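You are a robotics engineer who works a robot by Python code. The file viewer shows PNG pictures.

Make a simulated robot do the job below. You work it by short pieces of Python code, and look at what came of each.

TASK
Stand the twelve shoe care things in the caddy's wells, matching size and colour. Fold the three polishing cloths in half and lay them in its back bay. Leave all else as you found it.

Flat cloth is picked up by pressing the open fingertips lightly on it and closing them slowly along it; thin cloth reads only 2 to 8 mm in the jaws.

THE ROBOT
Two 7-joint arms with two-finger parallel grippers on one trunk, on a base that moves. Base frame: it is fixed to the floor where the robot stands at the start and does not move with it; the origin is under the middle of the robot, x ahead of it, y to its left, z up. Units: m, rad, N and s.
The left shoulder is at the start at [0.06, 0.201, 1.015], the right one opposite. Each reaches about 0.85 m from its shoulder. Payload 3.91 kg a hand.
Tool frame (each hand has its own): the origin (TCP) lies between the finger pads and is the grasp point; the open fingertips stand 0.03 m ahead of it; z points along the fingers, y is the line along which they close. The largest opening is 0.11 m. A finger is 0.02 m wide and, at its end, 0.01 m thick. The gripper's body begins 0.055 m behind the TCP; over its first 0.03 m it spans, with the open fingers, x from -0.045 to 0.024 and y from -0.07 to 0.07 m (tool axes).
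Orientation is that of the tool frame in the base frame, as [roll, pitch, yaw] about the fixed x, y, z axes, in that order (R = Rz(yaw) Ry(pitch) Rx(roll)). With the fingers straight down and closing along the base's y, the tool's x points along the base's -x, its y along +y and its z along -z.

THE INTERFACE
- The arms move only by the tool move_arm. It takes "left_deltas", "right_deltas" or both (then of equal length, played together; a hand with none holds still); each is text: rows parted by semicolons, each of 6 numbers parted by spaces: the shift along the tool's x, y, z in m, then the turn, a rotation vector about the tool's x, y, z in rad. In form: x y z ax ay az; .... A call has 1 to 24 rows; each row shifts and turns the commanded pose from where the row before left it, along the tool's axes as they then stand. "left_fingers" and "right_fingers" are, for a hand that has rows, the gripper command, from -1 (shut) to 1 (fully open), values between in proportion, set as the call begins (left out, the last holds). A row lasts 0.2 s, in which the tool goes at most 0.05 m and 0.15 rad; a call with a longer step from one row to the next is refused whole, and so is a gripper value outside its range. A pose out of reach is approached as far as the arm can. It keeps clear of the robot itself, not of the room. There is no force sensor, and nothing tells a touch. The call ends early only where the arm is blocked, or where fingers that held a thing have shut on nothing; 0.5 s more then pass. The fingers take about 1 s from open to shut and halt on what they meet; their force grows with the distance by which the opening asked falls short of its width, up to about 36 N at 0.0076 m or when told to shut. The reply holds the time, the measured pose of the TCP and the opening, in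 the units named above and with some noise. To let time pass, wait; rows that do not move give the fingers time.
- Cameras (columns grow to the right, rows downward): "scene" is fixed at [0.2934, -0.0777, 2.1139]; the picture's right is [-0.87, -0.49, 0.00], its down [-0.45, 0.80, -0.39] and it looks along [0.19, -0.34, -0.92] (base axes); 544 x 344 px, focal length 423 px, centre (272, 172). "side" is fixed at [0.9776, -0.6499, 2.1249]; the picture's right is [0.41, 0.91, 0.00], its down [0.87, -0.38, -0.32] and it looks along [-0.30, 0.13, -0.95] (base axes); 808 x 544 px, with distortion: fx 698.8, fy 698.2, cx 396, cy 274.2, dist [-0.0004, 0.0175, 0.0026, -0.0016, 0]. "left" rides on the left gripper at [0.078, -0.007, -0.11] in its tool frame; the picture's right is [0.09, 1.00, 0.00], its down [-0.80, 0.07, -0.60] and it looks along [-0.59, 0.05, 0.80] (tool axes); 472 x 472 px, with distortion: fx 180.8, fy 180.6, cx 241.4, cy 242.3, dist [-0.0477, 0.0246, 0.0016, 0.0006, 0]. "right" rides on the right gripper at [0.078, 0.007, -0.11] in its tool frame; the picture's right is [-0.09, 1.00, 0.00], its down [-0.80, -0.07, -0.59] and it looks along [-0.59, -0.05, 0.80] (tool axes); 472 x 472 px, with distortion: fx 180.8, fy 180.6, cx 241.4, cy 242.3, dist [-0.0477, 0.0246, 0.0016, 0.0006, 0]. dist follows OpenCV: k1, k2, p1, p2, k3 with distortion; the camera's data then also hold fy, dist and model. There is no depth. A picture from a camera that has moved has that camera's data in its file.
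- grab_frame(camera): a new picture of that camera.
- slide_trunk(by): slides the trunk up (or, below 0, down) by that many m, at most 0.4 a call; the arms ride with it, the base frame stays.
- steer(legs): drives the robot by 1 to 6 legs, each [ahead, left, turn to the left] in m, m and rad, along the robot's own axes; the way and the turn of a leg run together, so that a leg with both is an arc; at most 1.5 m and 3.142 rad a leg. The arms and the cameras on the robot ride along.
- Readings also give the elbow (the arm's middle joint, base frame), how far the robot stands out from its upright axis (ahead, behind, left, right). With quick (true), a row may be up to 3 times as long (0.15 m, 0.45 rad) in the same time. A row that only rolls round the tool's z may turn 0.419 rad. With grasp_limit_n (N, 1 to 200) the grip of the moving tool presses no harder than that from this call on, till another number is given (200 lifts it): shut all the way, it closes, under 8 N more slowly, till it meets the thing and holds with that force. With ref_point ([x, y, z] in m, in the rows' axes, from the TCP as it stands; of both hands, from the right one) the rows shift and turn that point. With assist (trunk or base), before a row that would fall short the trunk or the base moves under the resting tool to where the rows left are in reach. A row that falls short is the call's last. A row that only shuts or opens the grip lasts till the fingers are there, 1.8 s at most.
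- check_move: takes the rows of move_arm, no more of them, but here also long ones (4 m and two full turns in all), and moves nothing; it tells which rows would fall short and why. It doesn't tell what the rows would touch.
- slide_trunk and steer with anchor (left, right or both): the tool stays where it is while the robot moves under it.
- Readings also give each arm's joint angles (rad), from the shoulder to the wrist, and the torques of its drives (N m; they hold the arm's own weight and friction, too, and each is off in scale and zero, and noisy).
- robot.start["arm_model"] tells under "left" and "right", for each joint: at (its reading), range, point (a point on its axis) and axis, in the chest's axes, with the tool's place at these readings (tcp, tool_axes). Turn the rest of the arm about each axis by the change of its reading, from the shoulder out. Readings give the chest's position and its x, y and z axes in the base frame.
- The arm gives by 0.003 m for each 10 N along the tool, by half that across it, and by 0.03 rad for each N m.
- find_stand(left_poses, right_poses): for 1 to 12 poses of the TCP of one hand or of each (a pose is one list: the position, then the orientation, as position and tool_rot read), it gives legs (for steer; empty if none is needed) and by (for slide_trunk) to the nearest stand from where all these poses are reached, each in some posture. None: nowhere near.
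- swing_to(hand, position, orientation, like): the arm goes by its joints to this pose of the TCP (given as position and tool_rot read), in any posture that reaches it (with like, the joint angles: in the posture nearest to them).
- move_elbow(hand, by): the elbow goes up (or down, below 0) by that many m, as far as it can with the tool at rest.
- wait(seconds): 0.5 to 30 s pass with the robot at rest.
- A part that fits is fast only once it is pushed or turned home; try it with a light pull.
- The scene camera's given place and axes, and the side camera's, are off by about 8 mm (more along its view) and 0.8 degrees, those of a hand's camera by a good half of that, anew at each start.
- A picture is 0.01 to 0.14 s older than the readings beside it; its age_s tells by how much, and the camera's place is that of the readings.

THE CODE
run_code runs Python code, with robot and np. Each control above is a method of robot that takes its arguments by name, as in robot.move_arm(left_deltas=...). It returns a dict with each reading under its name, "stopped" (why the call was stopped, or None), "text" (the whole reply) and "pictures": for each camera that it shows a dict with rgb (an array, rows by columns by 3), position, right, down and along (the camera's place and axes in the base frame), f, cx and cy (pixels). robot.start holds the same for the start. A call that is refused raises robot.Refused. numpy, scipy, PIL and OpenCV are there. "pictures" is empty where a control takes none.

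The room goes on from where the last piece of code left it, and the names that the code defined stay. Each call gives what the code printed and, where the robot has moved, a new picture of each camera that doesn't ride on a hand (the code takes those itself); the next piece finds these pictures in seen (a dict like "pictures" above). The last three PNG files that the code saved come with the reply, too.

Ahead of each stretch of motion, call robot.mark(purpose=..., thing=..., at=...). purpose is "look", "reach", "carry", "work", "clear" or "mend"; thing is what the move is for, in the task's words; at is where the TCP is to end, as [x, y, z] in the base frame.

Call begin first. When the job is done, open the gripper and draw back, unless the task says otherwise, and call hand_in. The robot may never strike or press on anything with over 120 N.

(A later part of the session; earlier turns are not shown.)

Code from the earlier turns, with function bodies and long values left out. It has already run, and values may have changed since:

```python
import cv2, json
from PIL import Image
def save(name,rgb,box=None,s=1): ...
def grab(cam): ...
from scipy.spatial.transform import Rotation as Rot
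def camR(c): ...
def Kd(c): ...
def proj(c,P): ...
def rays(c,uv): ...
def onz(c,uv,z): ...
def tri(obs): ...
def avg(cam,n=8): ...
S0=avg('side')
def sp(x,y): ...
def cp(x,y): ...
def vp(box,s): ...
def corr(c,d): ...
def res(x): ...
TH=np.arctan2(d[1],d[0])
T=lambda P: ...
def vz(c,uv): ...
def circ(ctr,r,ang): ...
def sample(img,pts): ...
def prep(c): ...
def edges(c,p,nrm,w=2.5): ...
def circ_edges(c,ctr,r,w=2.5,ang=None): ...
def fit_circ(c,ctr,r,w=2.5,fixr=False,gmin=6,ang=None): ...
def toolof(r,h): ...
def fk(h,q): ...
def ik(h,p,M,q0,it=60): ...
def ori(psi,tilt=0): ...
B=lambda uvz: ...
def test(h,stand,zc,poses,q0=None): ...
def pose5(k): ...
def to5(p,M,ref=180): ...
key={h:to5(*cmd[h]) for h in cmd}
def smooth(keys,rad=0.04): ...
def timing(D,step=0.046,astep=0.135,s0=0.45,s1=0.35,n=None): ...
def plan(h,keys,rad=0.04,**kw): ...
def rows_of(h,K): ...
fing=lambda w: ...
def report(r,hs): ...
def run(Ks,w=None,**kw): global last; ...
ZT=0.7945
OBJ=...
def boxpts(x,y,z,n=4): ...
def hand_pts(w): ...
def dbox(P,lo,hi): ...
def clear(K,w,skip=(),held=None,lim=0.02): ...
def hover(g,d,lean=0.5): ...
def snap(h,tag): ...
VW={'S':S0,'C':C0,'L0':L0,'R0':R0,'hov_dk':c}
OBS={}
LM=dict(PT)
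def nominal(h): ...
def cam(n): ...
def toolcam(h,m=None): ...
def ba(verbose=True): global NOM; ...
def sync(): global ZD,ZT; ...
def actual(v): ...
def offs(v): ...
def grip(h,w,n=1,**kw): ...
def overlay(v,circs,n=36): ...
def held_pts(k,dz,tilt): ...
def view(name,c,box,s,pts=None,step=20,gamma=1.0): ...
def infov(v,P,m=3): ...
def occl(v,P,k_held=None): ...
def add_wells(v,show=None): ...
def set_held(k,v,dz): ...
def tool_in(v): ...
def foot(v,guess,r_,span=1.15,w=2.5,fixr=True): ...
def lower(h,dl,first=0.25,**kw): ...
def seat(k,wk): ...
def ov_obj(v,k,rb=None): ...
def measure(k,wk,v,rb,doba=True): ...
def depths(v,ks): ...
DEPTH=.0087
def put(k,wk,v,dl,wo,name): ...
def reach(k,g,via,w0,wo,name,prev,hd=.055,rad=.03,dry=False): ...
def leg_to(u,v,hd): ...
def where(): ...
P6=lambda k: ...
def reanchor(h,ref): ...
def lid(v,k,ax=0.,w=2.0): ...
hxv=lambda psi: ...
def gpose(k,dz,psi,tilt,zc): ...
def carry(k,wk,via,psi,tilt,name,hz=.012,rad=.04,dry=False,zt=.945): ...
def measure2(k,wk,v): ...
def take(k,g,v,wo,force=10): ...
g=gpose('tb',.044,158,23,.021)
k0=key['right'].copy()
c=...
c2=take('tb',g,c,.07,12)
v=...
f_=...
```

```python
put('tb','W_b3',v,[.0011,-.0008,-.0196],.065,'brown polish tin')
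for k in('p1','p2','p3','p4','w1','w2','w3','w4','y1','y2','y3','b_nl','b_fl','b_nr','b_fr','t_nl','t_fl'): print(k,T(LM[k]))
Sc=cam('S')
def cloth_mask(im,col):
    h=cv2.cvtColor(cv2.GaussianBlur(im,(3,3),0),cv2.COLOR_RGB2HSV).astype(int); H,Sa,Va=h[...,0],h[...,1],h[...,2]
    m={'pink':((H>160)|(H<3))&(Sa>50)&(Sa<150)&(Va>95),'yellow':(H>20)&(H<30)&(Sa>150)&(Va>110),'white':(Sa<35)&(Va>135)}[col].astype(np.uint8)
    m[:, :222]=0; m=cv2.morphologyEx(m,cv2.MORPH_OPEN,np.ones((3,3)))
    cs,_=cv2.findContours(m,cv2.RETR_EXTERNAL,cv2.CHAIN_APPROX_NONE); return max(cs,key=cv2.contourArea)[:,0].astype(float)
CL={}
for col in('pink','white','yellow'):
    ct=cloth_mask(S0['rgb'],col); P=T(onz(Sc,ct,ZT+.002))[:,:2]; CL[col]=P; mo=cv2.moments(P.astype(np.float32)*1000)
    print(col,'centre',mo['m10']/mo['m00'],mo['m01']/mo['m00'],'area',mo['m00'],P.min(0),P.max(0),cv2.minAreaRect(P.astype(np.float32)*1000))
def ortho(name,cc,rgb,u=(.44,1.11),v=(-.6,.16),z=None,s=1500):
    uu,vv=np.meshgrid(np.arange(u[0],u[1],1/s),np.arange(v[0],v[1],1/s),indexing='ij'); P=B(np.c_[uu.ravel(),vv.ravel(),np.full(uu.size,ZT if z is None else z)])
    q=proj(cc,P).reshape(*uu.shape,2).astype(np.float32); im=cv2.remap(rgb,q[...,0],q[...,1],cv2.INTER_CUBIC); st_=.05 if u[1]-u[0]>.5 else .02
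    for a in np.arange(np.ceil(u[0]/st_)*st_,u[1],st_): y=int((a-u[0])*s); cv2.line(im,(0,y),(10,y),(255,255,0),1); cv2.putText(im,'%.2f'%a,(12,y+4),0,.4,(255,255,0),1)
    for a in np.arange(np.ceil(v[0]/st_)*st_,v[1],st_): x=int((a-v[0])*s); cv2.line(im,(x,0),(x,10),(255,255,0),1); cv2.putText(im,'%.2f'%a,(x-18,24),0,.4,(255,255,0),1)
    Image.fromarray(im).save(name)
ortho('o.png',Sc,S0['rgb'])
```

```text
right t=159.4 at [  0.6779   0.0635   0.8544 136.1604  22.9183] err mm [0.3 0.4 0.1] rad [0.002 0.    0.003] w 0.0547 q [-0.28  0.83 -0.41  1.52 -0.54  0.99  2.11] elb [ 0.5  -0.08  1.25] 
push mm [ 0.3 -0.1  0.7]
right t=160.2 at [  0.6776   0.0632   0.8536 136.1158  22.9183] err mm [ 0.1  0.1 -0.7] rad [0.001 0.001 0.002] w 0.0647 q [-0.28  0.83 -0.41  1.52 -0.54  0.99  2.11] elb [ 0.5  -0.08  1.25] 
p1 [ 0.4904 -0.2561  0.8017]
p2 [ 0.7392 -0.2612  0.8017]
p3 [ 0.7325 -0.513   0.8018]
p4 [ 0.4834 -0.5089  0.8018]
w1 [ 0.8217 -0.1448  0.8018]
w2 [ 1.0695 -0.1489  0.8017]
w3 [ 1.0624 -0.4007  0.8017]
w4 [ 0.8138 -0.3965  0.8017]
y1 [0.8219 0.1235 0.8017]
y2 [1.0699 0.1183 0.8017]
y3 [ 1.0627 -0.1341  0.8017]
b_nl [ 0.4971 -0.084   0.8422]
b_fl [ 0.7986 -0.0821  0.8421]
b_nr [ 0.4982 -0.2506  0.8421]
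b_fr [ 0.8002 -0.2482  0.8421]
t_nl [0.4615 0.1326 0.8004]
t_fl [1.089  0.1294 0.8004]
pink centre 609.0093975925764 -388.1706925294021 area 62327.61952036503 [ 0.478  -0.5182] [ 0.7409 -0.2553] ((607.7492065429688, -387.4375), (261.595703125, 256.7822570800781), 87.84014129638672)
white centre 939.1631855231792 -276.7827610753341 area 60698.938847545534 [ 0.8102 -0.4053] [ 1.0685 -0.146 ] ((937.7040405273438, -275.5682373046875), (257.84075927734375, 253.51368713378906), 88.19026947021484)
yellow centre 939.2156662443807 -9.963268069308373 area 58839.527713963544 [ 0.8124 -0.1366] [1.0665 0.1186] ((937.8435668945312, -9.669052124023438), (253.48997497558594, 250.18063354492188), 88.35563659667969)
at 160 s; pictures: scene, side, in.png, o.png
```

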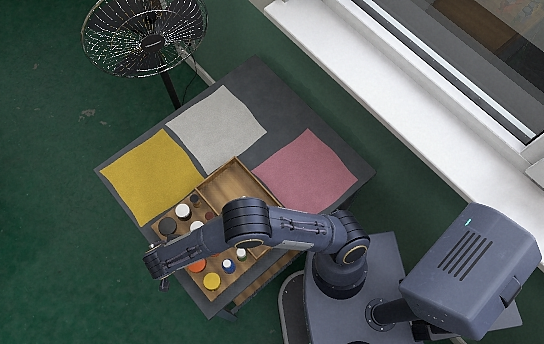

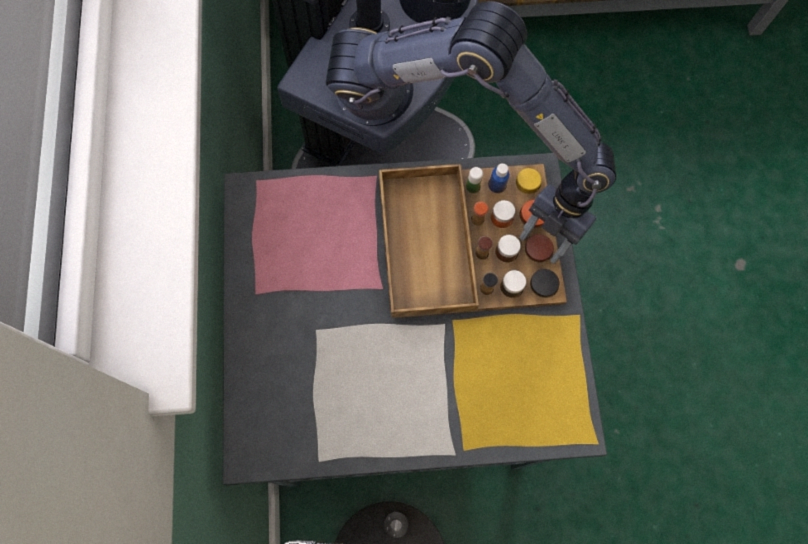

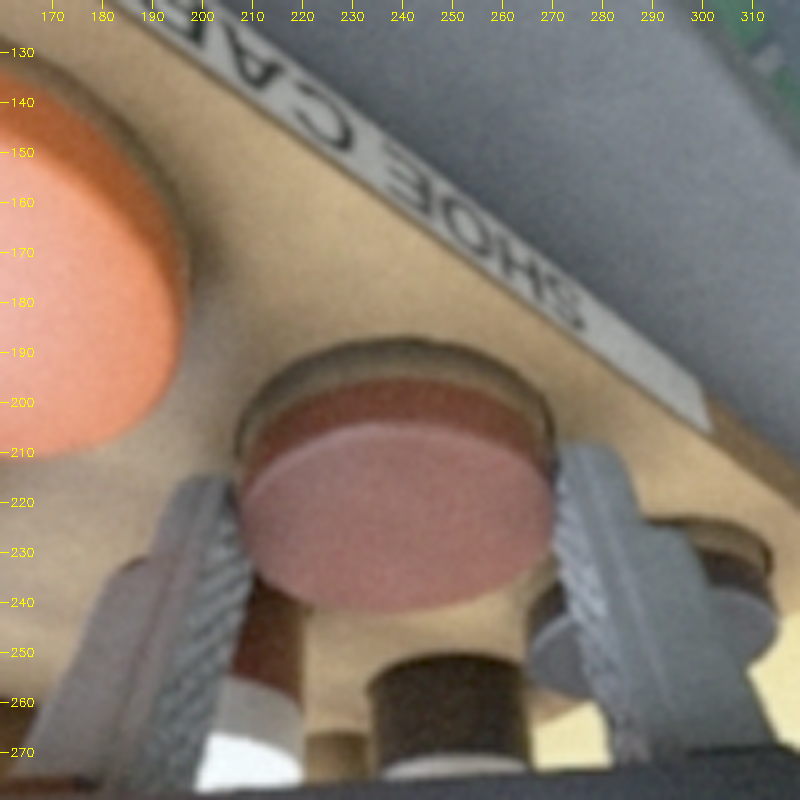

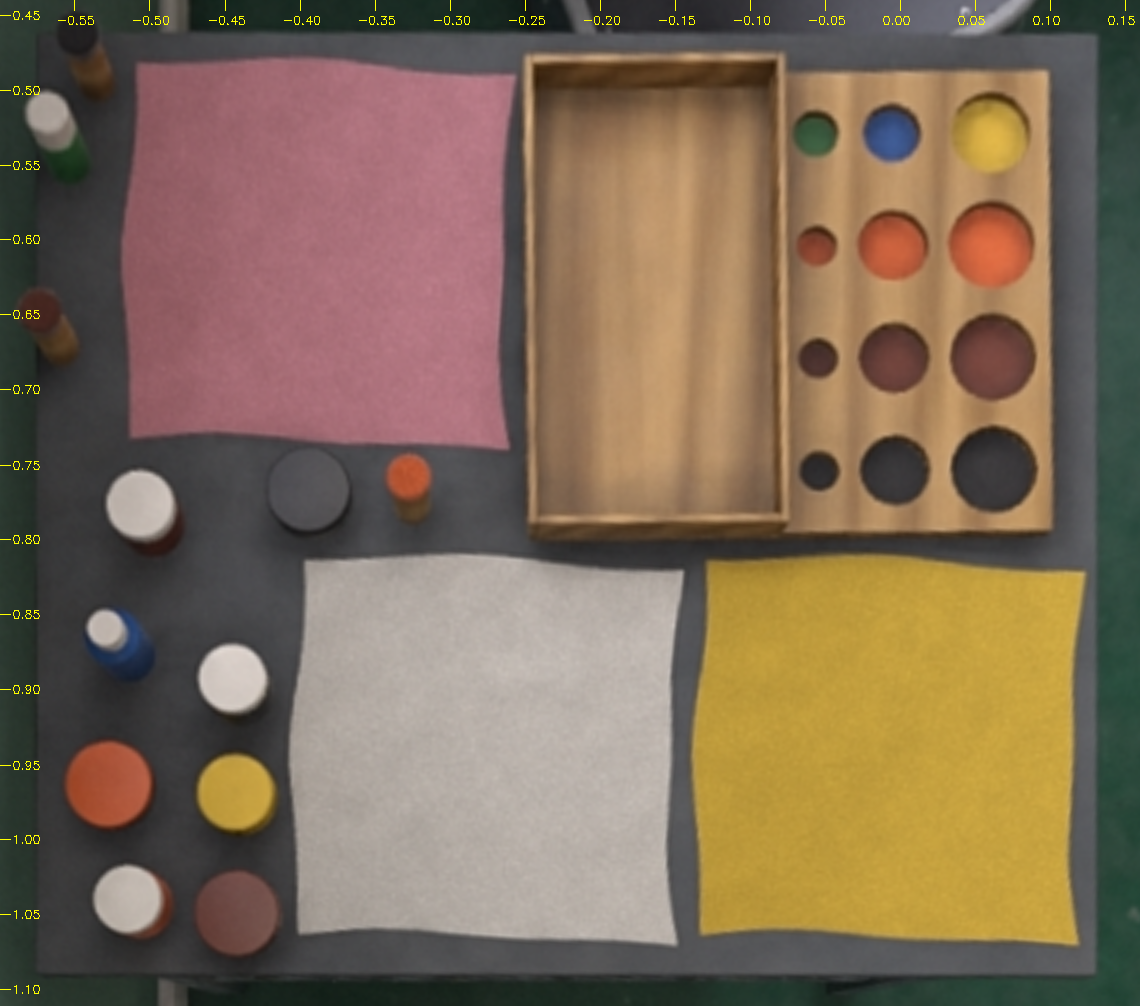

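```python
def armseg(h,stand,zc,k,q0):
    u,v,hd=stand; Rc=Rot.from_euler('z',np.radians(hd)+TH).as_matrix(); pc=B([u,v,zc])
    q,e,pts=ik(h,Rc.T@(B(k[:3])-pc),Rc.T@ori(k[3],k[4]),q0,200); W=T(pts@Rc.T+pc)
    return q,e,np.r_[np.linspace(W[1],W[3],8),np.linspace(W[3],W[5],10),np.linspace(W[5],k[:3],6)]
def test2(stand,zc,mids,d=.095,pl=180):
    ql=[-.6,.6,-.1,1.4,-.25,1.3,1.3]; qr=[.4,.5,-.2,1.5,-.2,1.2,0]
    for m in mids:
        ql,el,A=armseg('left',stand,zc,np.r_[m[0]+d,m[1],m[2],pl,0],ql); qr,er,Bq=armseg('right',stand,zc,np.r_[m[0]-d,m[1],m[2],180,0],qr)
        print(m,'err %.3f %.3f'%(el,er),'gap %.3f'%np.linalg.norm(A[:,None]-Bq[None],axis=2).min(),np.round(ql,2),np.round(qr,2))
test2((.165,-.02,-45),1.015,[(.609,-.388,.83),(.609,-.388,.95),(.648,-.28,.95),(.648,-.124,.85)])
print()
test2((.80,.345,-90),1.095,[(.939,-.277,.83),(.939,-.277,.95),(.648,-.28,.95),(.648,-.124,.85),(.939,-.01,.83),(.939,-.01,.95)])
```

```text
(0.609, -0.388, 0.83) err 0.000 0.000 gap 0.168 [-0.21  1.17 -0.16  0.88 -0.22  1.16  1.02] [-0.29  0.98  0.14  1.45 -0.56  0.93 -0.02]
(0.609, -0.388, 0.95) err 0.000 0.000 gap 0.162 [-0.26  1.04 -0.15  0.75 -0.22  1.42  1.01] [-0.34  0.8   0.2   1.36 -0.48  1.21 -0.07]
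(0.648, -0.28, 0.95) err 0.000 0.000 gap 0.151 [-0.14  0.79 -0.17  1.11 -0.24  1.26  0.88] [-0.54  0.89  0.23  1.32 -0.47  1.22  0.15]
(0.648, -0.124, 0.85) err 0.000 0.000 gap 0.157 [ 0.1   0.62 -0.23  1.63 -0.28  0.82  0.7 ] [-0.79  1.12  0.22  1.41 -0.49  0.98  0.49]

(0.939, -0.277, 0.83) err 0.000 0.000 gap 0.190 [-0.06  1.19 -0.31  1.02 -0.08  0.93  1.55] [-0.27  1.51  0.29  0.64 -0.67  1.2  -0.95]
(0.939, -0.277, 0.95) err 0.000 0.000 gap 0.190 [-0.14  0.99 -0.33  1.02 -0.09  1.15  1.56] [-0.32  1.32  0.32  0.64 -0.64  1.4  -0.96]
(0.648, -0.28, 0.95) err 0.000 0.000 gap 0.190 [-0.51  1.37 -0.29  0.55 -0.04  1.38  2.01] [ 0.19  0.99  0.32  1.   -0.65  1.25 -1.35]
(0.648, -0.124, 0.85) err 0.000 0.000 gap 0.190 [-0.7   1.17 -0.29  1.45 -0.04  0.73  2.16] [ 0.29  0.8   0.2   1.76 -0.81  0.71 -1.06]
(0.939, -0.01, 0.83) err 0.000 0.000 gap 0.190 [-0.2   0.77 -0.43  2.17 -0.27  0.22  1.72] [-0.48  1.07  0.17  1.86 -0.86  0.59 -0.19]
(0.939, -0.01, 0.95) err 0.000 0.000 gap 0.190 [-0.39  0.38 -0.5   2.17 -0.3   0.63  1.74] [-0.43  0.8   0.35  1.86 -0.68  0.89 -0.32]
at 160 s; pictures: none, as the robot has not moved
```

```python
k0=key['right'].copy()
K=plan('right',[k0+[-.012,.014,.095,0,0],[.61,-.32,.96,176,0]],rad=.04)
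print(len(K),clear(np.r_[[k0],K[:1]],.065,['tb']),clear(K[1:],.06))
print(robot.check_move(right_deltas=rows_of('right',K))['text'])
robot.mark(purpose='clear',thing='brown polish tin',at=B(K[1][:3]).tolist())
robot.mark(purpose='reach',thing='pink polishing cloth',at=B([.514,-.388,.83]).tolist())
r=run({'right':K[:]},{'right':.064})
Sn=grab('side'); view('a.png',Sn,(450,150,590,320),6,None,20,gamma=.7)
print(leg_to(.165,-.02,-45))
```

```text
12 {('finger', 'tk'): (np.float64(0.0141), 0.0), ('finger', 'to'): (np.float64(0.0138), 0.0), ('finger', 'jb'): (np.float64(0.0114), 0.0)} {}
every row is in reach
right t=163.2 at [  0.6091  -0.3206   0.9593 176.1172   0.1719] err mm [-0.9 -0.6 -0.7] rad [-0.001 -0.003  0.002] w 0.0647 q [-0.08 -0.54 -0.75  2.23 -0.7   1.18  0.68] elb [ 0.37 -0.49  1.28] 
[0.0272, 0.2314, -1.798]
at 163 s; pictures: scene, side, a.png
```

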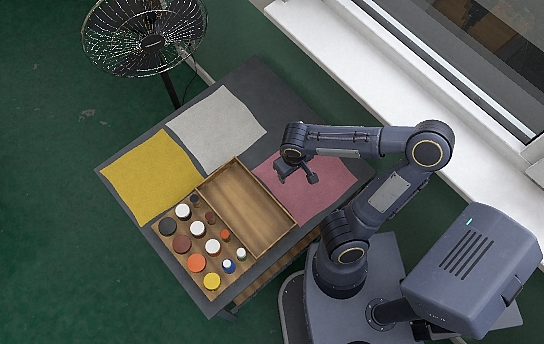

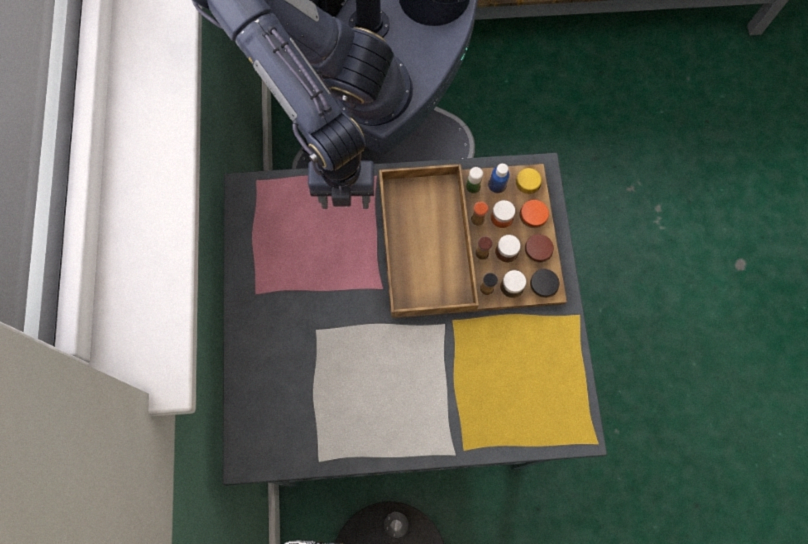

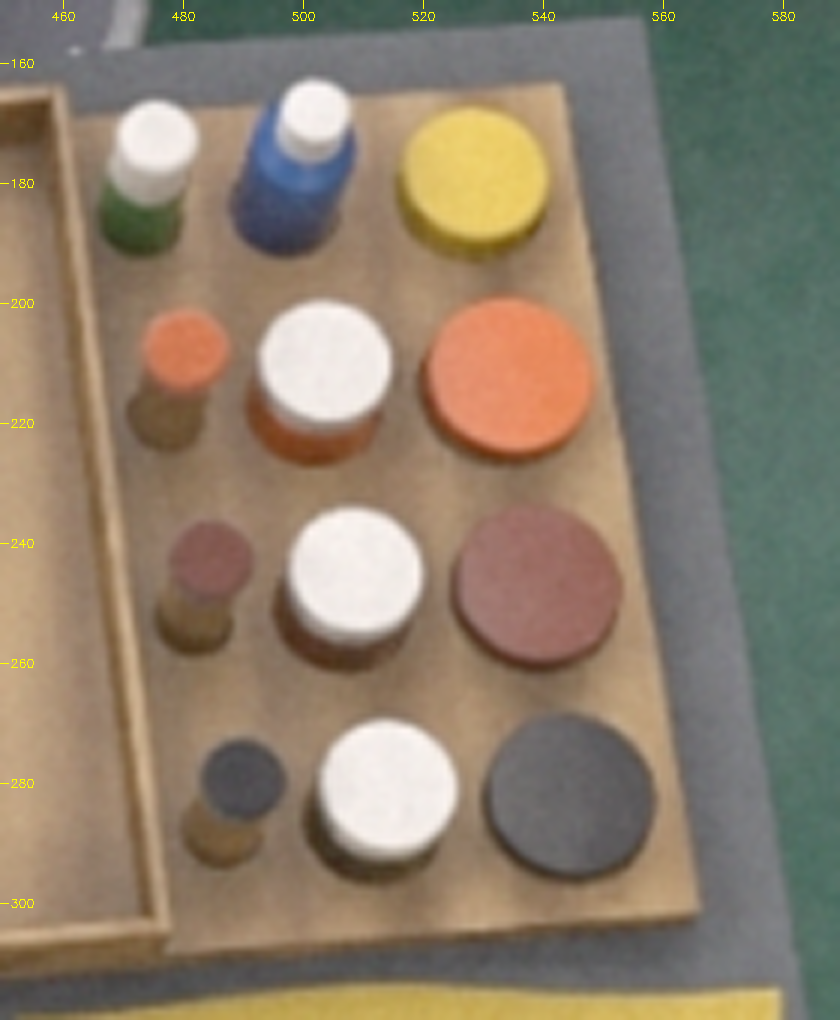

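```python
robot.mark(purpose='reach',thing='pink polishing cloth: turn to bring both hands to it',at=B(key['right'][:3]).tolist())
r=robot.steer(legs=[leg_to(.165,-.02,-45)],anchor='right'); last=r; print(r['text']); where(); report(r,['right'])
reanchor('right',176); reanchor('left',135)
```

```text
clock: 177.9
left_position: [0.5158, -0.3264, 1.0375]
left_tool_rot: [-3.14, 0.0, 1.998]
left_gripper_width: 0.11
left_joint angles: [-0.372, 0.089, -0.23, 1.85, -0.342, 1.271, 0.255]
left_joint torques: [-1.54, -3.87, 1.88, -6.12, 0.02, 0.0, -0.05]
left_elbow: [0.462, -0.031, 1.335]
right_position: [0.4602, -0.5147, 0.9593]
right_tool_rot: [3.14, 0.0, 2.714]
right_gripper_width: 0.0647
right_joint angles: [-0.74, 1.056, -0.255, 0.967, -0.068, 1.33, -0.101]
right_joint torques: [-6.08, -17.66, -0.19, -6.17, 0.03, 0.09, 0.07]
right_elbow: [0.196, -0.36, 1.239]
trunk travel left (down, up): [-0.459, 0.131]
robot x, y, heading: [0.1493, -0.0788, -1.139]
stands out: [0.58, 0.29, 0.37, 0.3]
chest position: [0.1486, -0.0791, 1.015]
chest axes: [[0.4149, -0.9099, -0.0018], [0.9099, 0.4149, -0.001], [0.0017, -0.0012, 1.0]]
cut short: leg 1
base [ 0.1673 -0.0227  0.    ] -45.159004953509104 chest [ 0.1667 -0.0232  1.015 ] -45.38687695328757 [0.58, 0.29, 0.37, 0.3]
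right t=177.9 at [  0.6091  -0.3252   0.9593 175.6016  -0.    ] err mm [-0.9 -5.2 -0.7] rad [ 0.002 -0.    -0.007] w 0.0647 q [-0.74  1.06 -0.26  0.97 -0.07  1.33 -0.1 ] elb [ 0.31 -0.27  1.24] 
right [  0.6089  -0.325    0.9592 175.5605  -0.0097]
left [  0.5965  -0.129    1.0375 134.5671   0.0401]
at 178 s; pictures: scene, side
```

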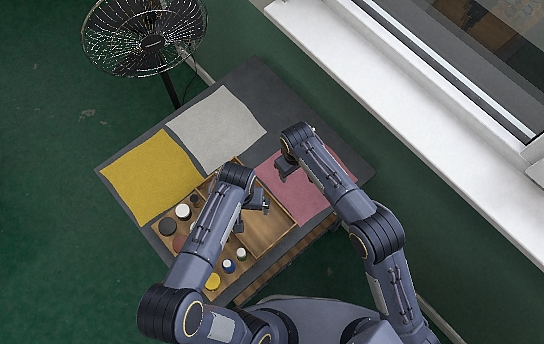

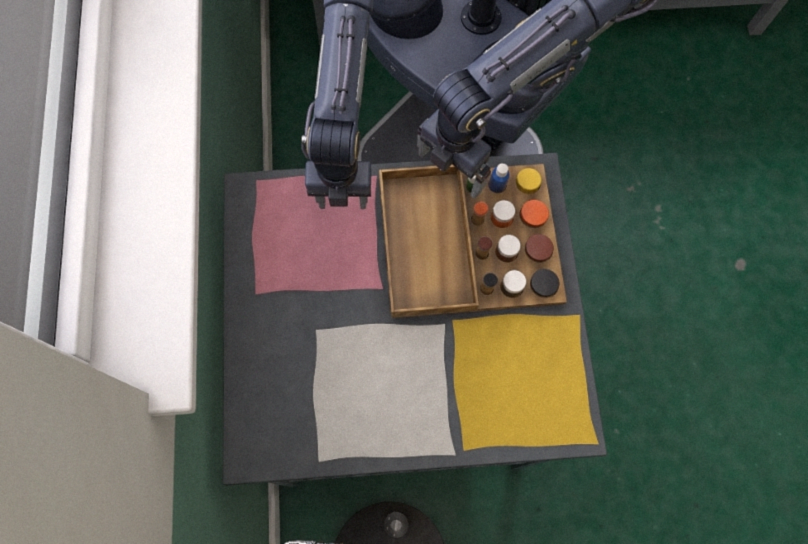

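```python
print({k:v for k,v in r.items() if k in('stopped','cut short')})
Sn=grab('side')
for nm,bx in(('table far',(430,440,620,490)),('caddy',(380,280,470,330)),('table nr',(210,160,290,200))):
    a=cv2.cvtColor(S0['rgb'][bx[1]:bx[3],bx[0]:bx[2]],cv2.COLOR_RGB2GRAY).astype(np.float32); b=cv2.cvtColor(Sn['rgb'][bx[1]:bx[3],bx[0]:bx[2]],cv2.COLOR_RGB2GRAY).astype(np.float32)
    print(nm,cv2.phaseCorrelate(a,b,cv2.createHanningWindow(a.shape[::-1],cv2.CV_32F)))
def mids(col,d=.095):
    P=CL[col]; c0=P.mean(0); m=np.abs(P[:,1]-c0[1])<.012; un=P[m&(P[:,0]<c0[0]),0].mean(); uf=P[m&(P[:,0]>c0[0]),0].mean(); uc=(un+uf)/2; out=[]
    for u_ in(uc-d,uc+d):
        m=np.abs(P[:,0]-u_)<.022; a=P[m&(P[:,1]<c0[1]-.1),1].mean(); b=P[m&(P[:,1]>c0[1]+.1),1].mean(); out.append(np.array([u_,(a+b)/2])); print(col,'u %.4f edges %.4f %.4f mid %.4f'%(u_,a,b,(a+b)/2),'ends',round(un,4),round(uf,4))
    return out
MID={c_:mids(c_) for c_ in CL}
def plan2(kl,kr,rad=.04,**kw):
    D=smooth([np.r_[key['left'],key['right']]]+[np.r_[a,b] for a,b in zip(kl,kr)],rad); K=timing(D,**kw); return {'left':K[:,:5],'right':K[:,5:]}
def handgap(Ks,wl,wr):
    out=[]
    for a,b in zip(Ks['left'],Ks['right']):
        pa,Ma=pose5(a); pb,Mb=pose5(b); A=np.concatenate(list(hand_pts(wl).values()))@Ma.T+pa; Bq=np.concatenate(list(hand_pts(wr).values()))@Mb.T+pb
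        from scipy.spatial import cKDTree; out.append(cKDTree(A).query(Bq)[0].min())
    return np.round(min(out),3)
def check2(Ks,wl,wr):
    print(len(Ks['left']),'rows; hand gap',handgap(Ks,wl,wr),clear(Ks['left'],wl),clear(Ks['right'],wr))
    t=robot.check_move(left_deltas=rows_of('left',Ks['left'][:24]),right_deltas=rows_of('right',Ks['right'][:24]))['text']; print(t); return t.startswith('every row')
mr,ml=MID['pink']
Ks=plan2([[.70,-.28,.97,165,0],[*ml,.90,180,0],[*ml,.852,180,0]],[[.525,-.38,.92,180,0],[*mr,.885,180,0],[*mr,.852,180,0]])
check2(Ks,.07,.05)
```

```text
{'stopped': None, 'cut short': 'leg 1'}
table far ((-7.026945212373903e-05, -0.17850298236873385), 0.9272848399480184)
caddy ((0.027615843724170475, -0.048227089797151734), 0.9402320556640625)
table nr ((-0.005824259903150164, -0.217695668563902), 0.5505278977751732)
pink u 0.5126 edges -0.5082 -0.2624 mid -0.3853 ends 0.4804 0.7347
pink u 0.7026 edges -0.5130 -0.2653 mid -0.3891 ends 0.4804 0.7347
white u 0.8423 edges -0.3950 -0.1536 mid -0.2743 ends 0.8119 1.0627
white u 1.0323 edges -0.3999 -0.1553 mid -0.2776 ends 0.8119 1.0627
yellow u 0.8422 edges -0.1259 0.1115 mid -0.0072 ends 0.8133 1.0611
yellow u 1.0322 edges -0.1307 0.1095 mid -0.0106 ends 0.8133 1.0611
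10 rows; hand gap 0.042 {} {}
every row is in reach
at 178 s; pictures: scene, side
```

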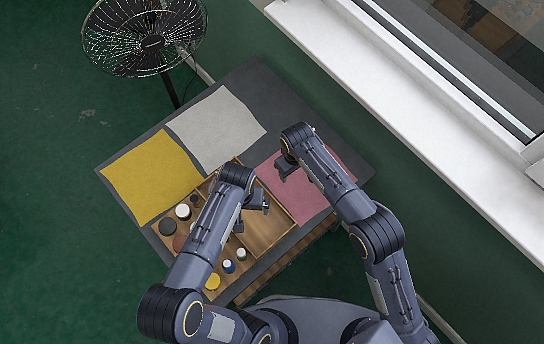

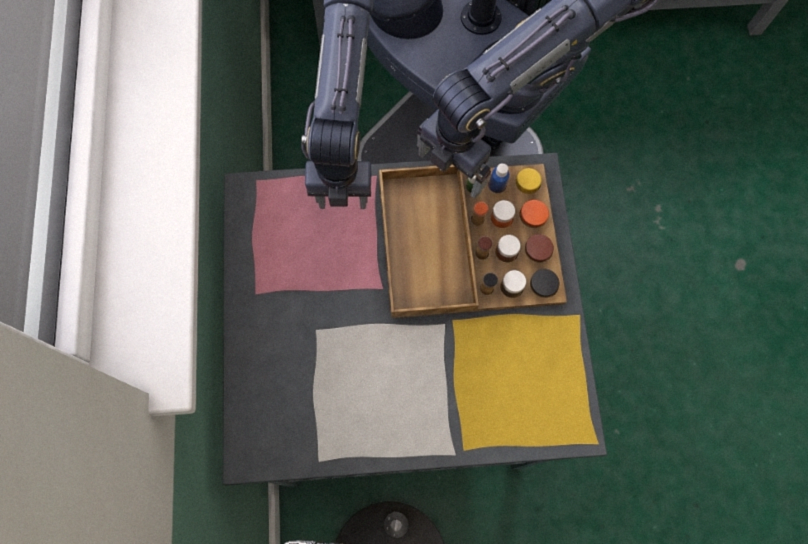

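```python
Ks=plan2([[.70,-.28,.97,165,0],[*ml,.90,179,0],[*ml,.843,179,0]],[[.525,-.38,.92,179,0],[*mr,.885,179,0],[*mr,.843,179,0]])
assert check2(Ks,.07,.05)
robot.mark(purpose='reach',thing='pink polishing cloth, both ends of its middle line',at=B([*mr,.83]).tolist())
r=run(Ks,{'left':.042,'right':.042})
def both(tag,box=(60,40,420,290),s=2.5,gamma=.8):
    vs=[snap(h,tag+h) for h in('left','right')]; print([np.round(offs(v)*1000,1) for v in vs])
    im=np.concatenate([v['rgb'][box[1]:box[3],box[0]:box[2]] for v in vs],1); im=(255*(im/255.)**gamma).astype(np.uint8); save('h.png',im,None,s); return vs
vs=both('pink_hov'); tq0={h:np.array(last[h+'_joint torques']) for h in('left','right')}; print(tq0)
```

```text
10 rows; hand gap 0.042 {} {}
every row is in reach
left t=180.5 at [  0.7022  -0.3894   0.8434 178.8104   0.1146] err mm [-0.4 -0.3  0.4] rad [ 0.002 -0.002 -0.003] w 0.0417 q [-0.27  1.13 -0.3   0.92 -0.09  1.15  0.94] elb [ 0.54 -0.15  1.18] 
right t=180.5 at [  0.5121  -0.3862   0.843  178.9254   0.1146] err mm [-0.4 -0.9  0. ] rad [ 0.006 -0.002 -0.001] w 0.0437 q [-0.58  0.96 -0.26  1.48 -0.13  0.87 -0.27] elb [ 0.28 -0.32  1.25] 
[array([-0.4, -0.2,  0.3]), array([-0.5, -0.7, -0.1])]
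{'left': array([ -4.97, -13.25,   0.55,  -6.14,   0.01,   0.02,  -0.1 ]), 'right': array([ -6.22, -16.09,   0.44,  -4.5 ,   0.04,   0.07,   0.11])}
at 181 s; pictures: scene, side, h.png
```

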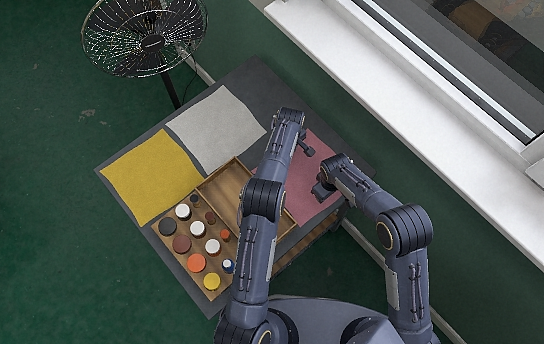

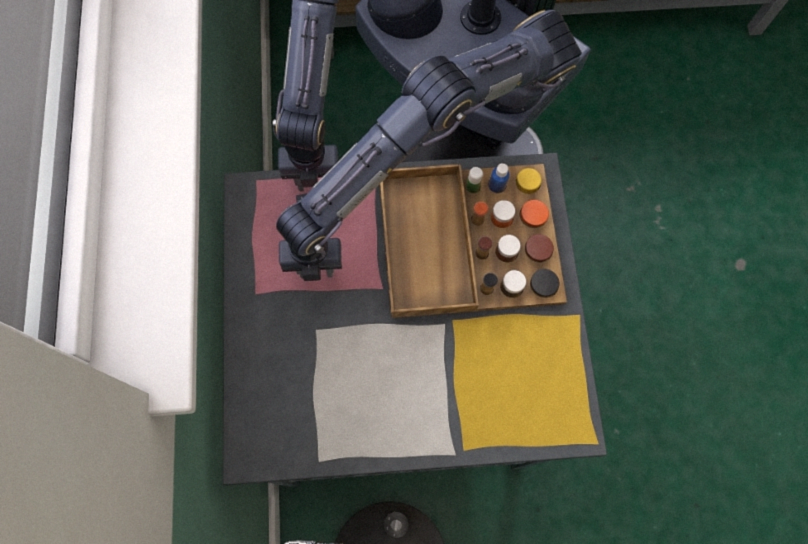

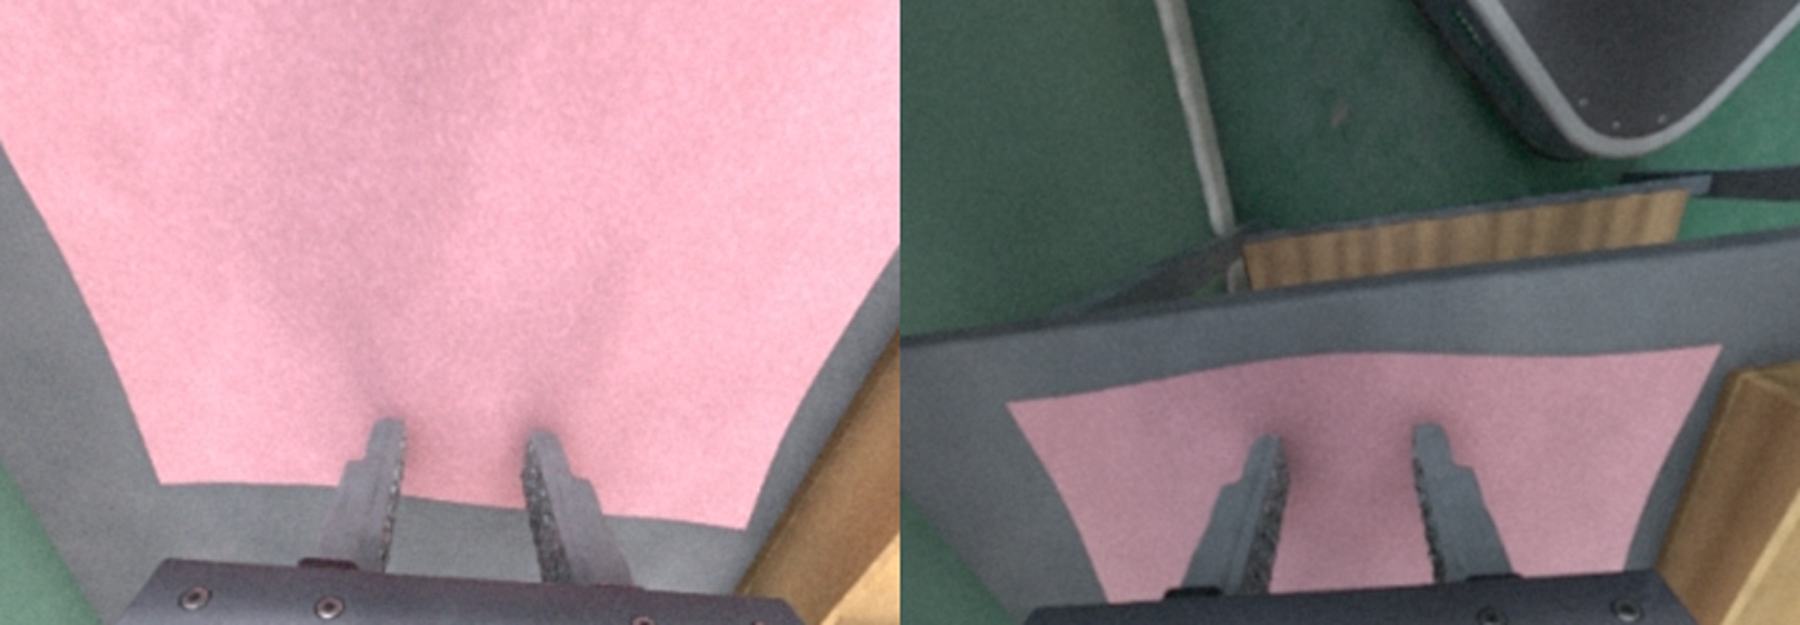

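```python
hp=lambda x,y,o=0: np.array([60+(x-o+.5)/2.5-.5,40+(y+.5)/2.5-.5])
for v in vs: VW[v['tag']]=v
OBS[('pink_hovleft','p3')]=(hp(160,485),.6); OBS[('pink_hovleft','p2')]=(hp(746,530),.6)
OBS[('pink_hovright','p4')]=(hp(1007,403,900),.6); OBS[('pink_hovright','p1')]=(hp(1723,344,900),.6)
OBS[('pink_hovleft','_f-')]=(hp(405,420),.7); OBS[('pink_hovleft','_f+')]=(hp(528,431),.7)
sd=ba(); sync(); print(ZT,ZD,[T(LM[k]) for k in('p1','p2','p3','p4')],sd['p1'])
```

```text
cost 43.691390272693646 539 tip [0.0096 0.001  0.0296]
S [ 0.0009  0.0051 -0.0094  0.0106 -0.0097 -0.0059] sd [0.0033 0.0034 0.0015 0.0023 0.0023 0.001 ]
C [ 0.0085  0.0035  0.0052  0.0271  0.0022 -0.0038] sd [0.0035 0.0038 0.0016 0.0028 0.0025 0.0012]
left [-0.0035 -0.0007 -0.002   0.0034 -0.0004  0.0019] sd [0.0006 0.0009 0.001  0.0033 0.0025 0.0023]
right [ 0.0019 -0.0021 -0.002   0.0057 -0.001  -0.0019] sd [0.0003 0.0008 0.0007 0.002  0.0011 0.0012]
L0 [ 0.0001  0.0001 -0.      0.0003 -0.0003  0.0001] {'t_nl': 0.3, 'c_nl': 0.6, 'b_nl': 0.3, 'b_fl': 0.4, 'b_fr': 0.1, 'W_bl': 0.1, 'W_g': 0.1, 'W_o2': 0.1, 'W_o1': 0.0, 'W_b1': 0.1}
R0 [-0.      0.0004 -0.0001  0.0009 -0.0001 -0.0005] {'t_nl': 0.6, 't_nr': 0.4, 'p4': 0.5, 'c_nl': 0.7, 'W_y': 0.7, 'dk': 0.6, 'g': 0.3}
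hov_dk [ 0.0001 -0.0003  0.     -0.0006 -0.0002  0.0002] {'p4': 0.1, 'p3': 0.3, 't_nr': 0.9, 'dk': 0.5, 'db': 0.1, 'g': 2.7}
hov_Wk1 [ 0.0001  0.     -0.0002  0.0001  0.0002 -0.0001] {'W_k3': 0.0, 'W_b2': 0.1, 'W_k2': 0.1, 'W_o1': 0.2, 'W_b1': 0.0, 'W_k1': 0.2, 'y3': 0.3, 'c_fl': 0.6}
at_dk [-0.0001 -0.0002  0.     -0.0001  0.      0.    ] {'p4': 0.1, 't_nr': 0.7, 'dk': 0.3}
hov_W_g [-0.     -0.0001 -0.0001 -0.0001  0.0003  0.0001] {'W_bl': 0.1, 'W_g': 0.3, 'W_o3': 0.4, 'W_o2': 0.0, 'W_b2': 0.1, 'W_o1': 0.1, 'W_b1': 0.1}
hov_W_b1 [ 0.0001 -0.0001  0.     -0.0001 -0.0003  0.0001] {'W_k3': 0.1, 'W_o2': 0.0, 'W_b2': 0.1, 'W_k2': 0.0, 'W_o1': 0.1, 'W_b1': 0.1}
hov_W_o1 [ 0.      0.     -0.0001 -0.0001 -0.      0.0001] {'W_bl': 0.0, 'W_b3': 0.3, 'W_o2': 0.0, 'W_b2': 0.0, 'W_k2': 0.1, 'W_o1': 0.1}
hov_W_k3 [-0.      0.     -0.     -0.0001  0.0001 -0.    ] {'W_b3': 0.1, 'W_o2': 0.2, 'W_b2': 0.1, 'W_k2': 0.1}
hov_W_b2 [ 0.      0.0001  0.0003  0.0001 -0.0003  0.0002] {'W_y': 0.1, 'W_bl': 0.0, 'W_o3': 0.1, 'W_b3': 0.1, 'W_o2': 0.1, 'W_b2': 0.1, 'W_k2': 0.0}
hov_W_k2 [-0.     -0.0001  0.0001 -0.     -0.     -0.    ] {'W_b3': 0.2, 'W_o2': 0.0, 'W_k2': 0.2}
hov_W_bl [-0.0001  0.      0.0002  0.      0.0001  0.0001] {'W_y': 0.0, 'W_bl': 0.1, 'W_o3': 0.0, 'W_b3': 0.0, 'W_o2': 0.1}
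hov_W_y [-0.0001  0.      0.      0.0001  0.0001 -0.0001] {'W_y': 0.1, 'W_o3': 0.0, 'W_b3': 0.0}
hov_W_o3 [-0.  0.  0.  0.  0.  0.] {'W_o3': 0.0}
hov_W_o2 [-0.0001 -0.      0.      0.      0.0001  0.    ] {'W_b3': 0.0}
hov_W_b3 [-0.  0.  0.  0.  0.  0.] {'W_b3': 0.1}
pink_hovleft [-0.0001 -0.0002 -0.     -0.0003  0.0002  0.0001] {'p3': 0.2, 'p2': 0.3}
pink_hovright [-0.0002  0.0002 -0.0002  0.0001  0.0003  0.0001] {'p4': 0.4, 'p1': 0.1}
0.8003646131617902 0.8180636092416212 [array([ 0.4902, -0.2561,  0.8015]), array([ 0.7396, -0.2606,  0.8016]), array([ 0.733 , -0.5125,  0.8016]), array([ 0.4834, -0.5086,  0.8015])] [0.0007 0.0007 0.0011]
at 181 s; pictures: none, as the robot has not moved
```

```python
def goto2(zl,zr,n=3):
    Ks={}
    for h,z in(('left',zl),('right',zr)):
        k1=key[h].copy(); k1[2]=z; t=np.array([.5,.85,1])[:,None] if n==3 else np.linspace(0,1,n+1)[1:,None]; Ks[h]=key[h]+(k1-key[h])*t
    return Ks
def vforce(h,tq0):
    Rc=np.array(last['chest axes']).T; x,Rx,pts,axs=fk(h,last[h+'_joint angles']); J=(np.cross(axs,x-pts)@Rc.T)[:,2]
    d=np.array(last[h+'_joint torques'])-tq0[h]; return -(J@d)/(J@J)
r=run(goto2(.8297,.8300))
vs=both('pink_press'); print([round(vforce(h,tq0),1) for h in('left','right')])
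```

```text
left t=181.9 at [  0.7026  -0.3896   0.8316 178.8102   0.1146] err mm [ 0.  -0.4  1.9] rad [ 0.    -0.002 -0.003] w 0.0417 q [-0.26  1.15 -0.3   0.92 -0.08  1.13  0.94] elb [ 0.54 -0.16  1.17] 
right t=181.9 at [  0.5122  -0.386    0.8312 178.9256   0.2292] err mm [-0.3 -0.7  1.2] rad [ 0.004 -0.004 -0.001] w 0.041 q [-0.57  0.98 -0.26  1.48 -0.13  0.84 -0.27] elb [ 0.29 -0.32  1.24] 
[array([-0.1, -0.4,  1.9]), array([-0.4, -0.5,  1.2])]
[np.float64(2.2), np.float64(2.8)]
at 182 s; pictures: scene, side, h.png
```

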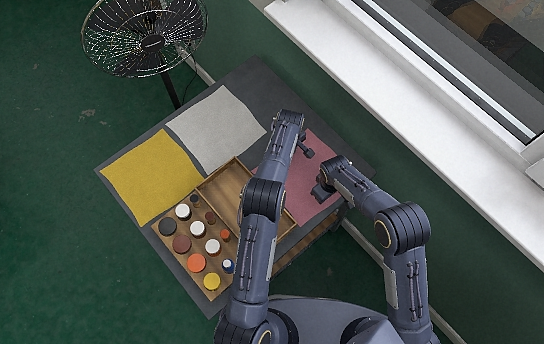

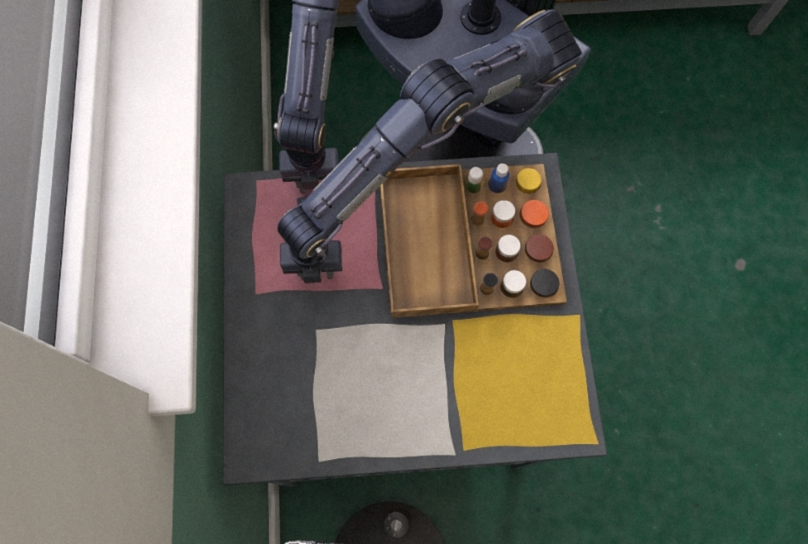

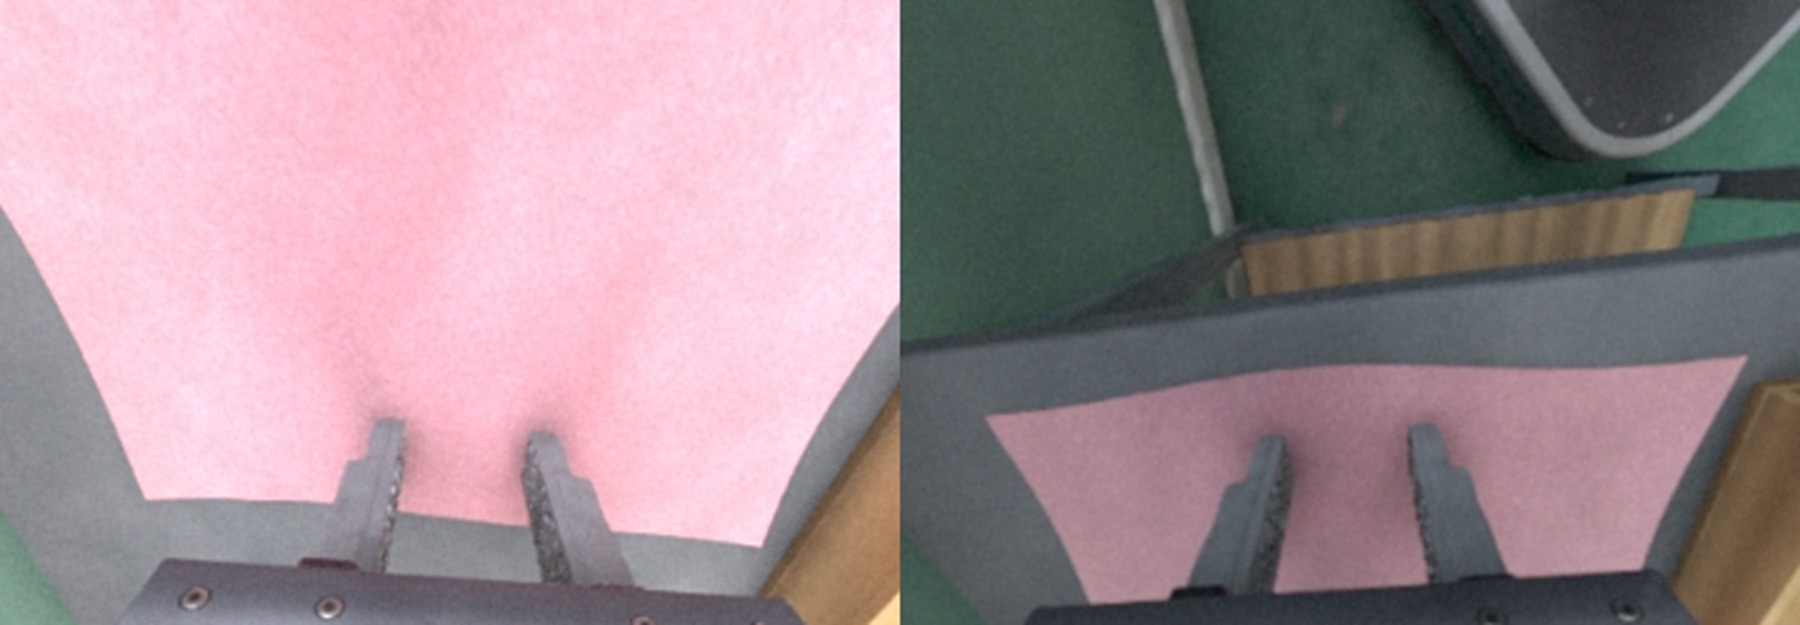

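```python
robot.mark(purpose='work',thing='pink polishing cloth: pinch its middle line',at=B(key['right'][:3]).tolist())
hold2=lambda n=1: {h:np.array([key[h]]*n) for h in('left','right')}
r=run(hold2(),{'left':0,'right':0},grasp_limit_n=7)
vs=both('pink_pinch'); print([round(vforce(h,tq0),1) for h in('left','right')])
Sn=grab('side'); view('a.png',Sn,(220,150,420,320),5,None,20,gamma=.7)
```

```text
left t=187.1 at [  0.7027  -0.3899   0.8316 179.0961   0.1719] err mm [ 0.1 -0.7  1.9] rad [-0.004 -0.003  0.002] w 0.0 q [-0.27  1.15 -0.3   0.93 -0.08  1.12  0.95] elb [ 0.54 -0.16  1.17] 
right t=187.1 at [  0.5127  -0.3858   0.8315 179.0971   0.2865] err mm [ 0.2 -0.5  1.5] rad [ 0.002 -0.005  0.002] w 0.0022 q [-0.57  0.98 -0.26  1.48 -0.14  0.84 -0.27] elb [ 0.29 -0.32  1.24] 
[array([ 0.1, -0.6,  1.9]), array([ 0.1, -0.3,  1.4])]
[np.float64(3.1), np.float64(3.9)]
at 187 s; pictures: scene, side, h.png, a.png
```

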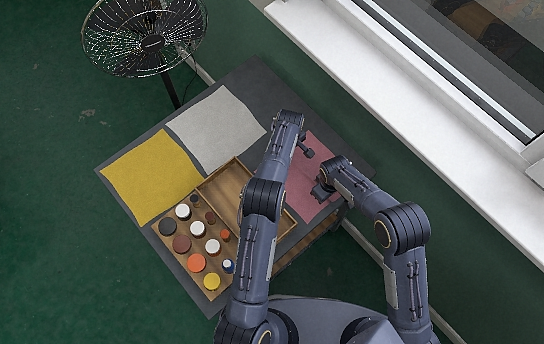

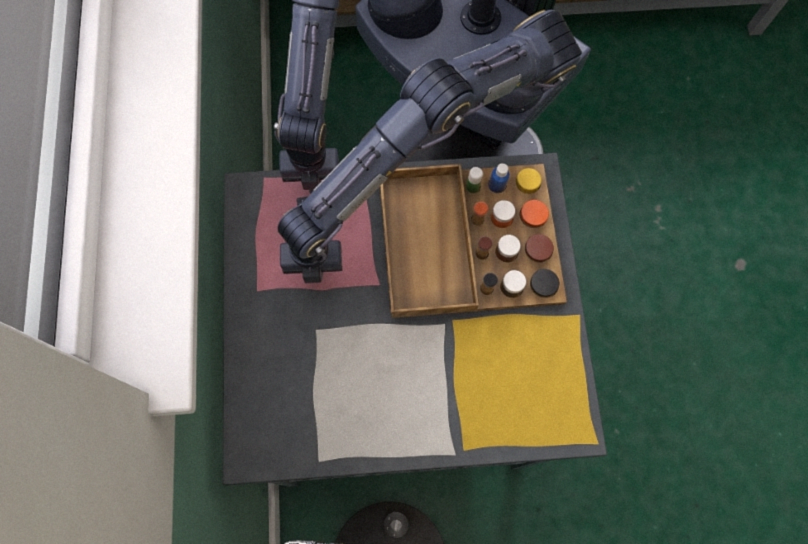

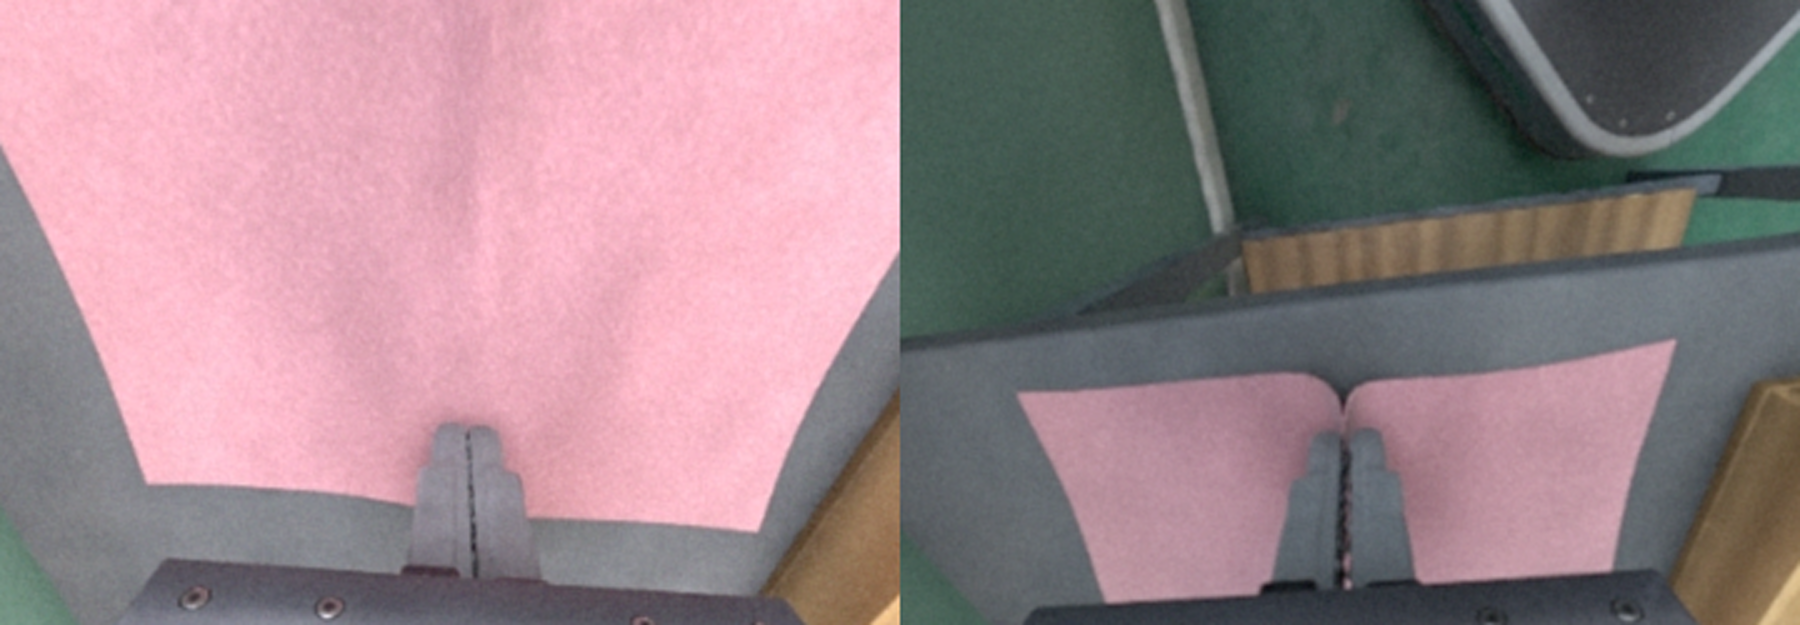

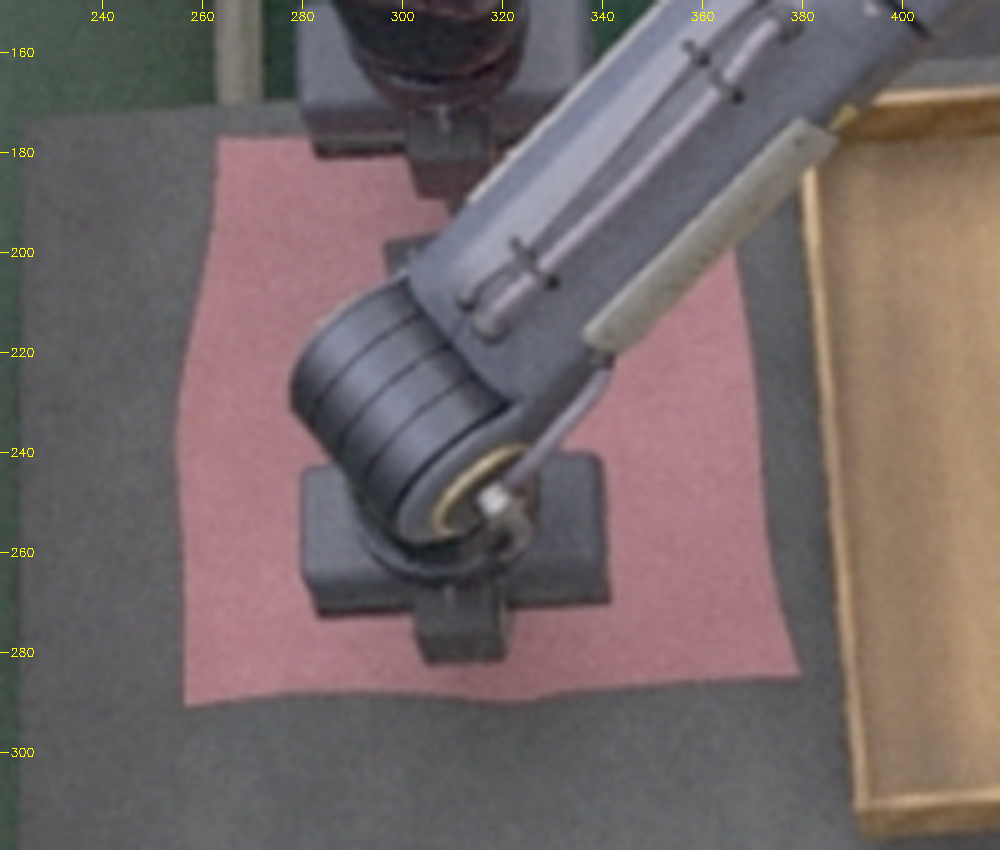

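```python
robot.mark(purpose='mend',thing='pink polishing cloth: pinch again with the left hand',at=B(key['left'][:3]).tolist())
Ks={'left':key['left']+np.array([[0,0,.008,0,0],[.003,0,.014,0,0],[.004,0,.016,0,0]]),'right':key['right']+np.array([[0,0,.006,0,0],[0,0,.013,0,0],[0,0,.017,0,0]])}
r=run(Ks,{'left':.046})
vs=both('pink_re')
Sn=grab('side'); view('a.png',Sn,(220,150,420,320),5,None,20,gamma=.7)
g_=cv2.GaussianBlur(vs[0]['rgb'][:290,60:420,1],(0,0),1.5).astype(float); g_=np.clip((g_-np.percentile(g_[:200,80:280],1))/(np.ptp(np.percentile(g_[:200,80:280],[1,99])))*255,0,255).astype(np.uint8); save('b.png',g_,None,2.5)
```

```text
left t=188.0 at [  0.7063  -0.3898   0.846  179.0965   0.1146] err mm [-0.3 -0.7  0.3] rad [-0.002 -0.002  0.002] w 0.0458 q [-0.27  1.14 -0.3   0.91 -0.08  1.16  0.94] elb [ 0.54 -0.15  1.18] 
right t=188.0 at [  0.5119  -0.3859   0.8471 178.982    0.2292] err mm [-0.7 -0.6  0.1] rad [-0.    -0.004 -0.   ] w 0.0022 q [-0.58  0.95 -0.26  1.48 -0.14  0.88 -0.26] elb [ 0.28 -0.32  1.25] 
[array([-0.3, -0.6,  0.3]), array([-0.7, -0.4,  0. ])]
at 188 s; pictures: scene, side, h.png, a.png, b.png
```

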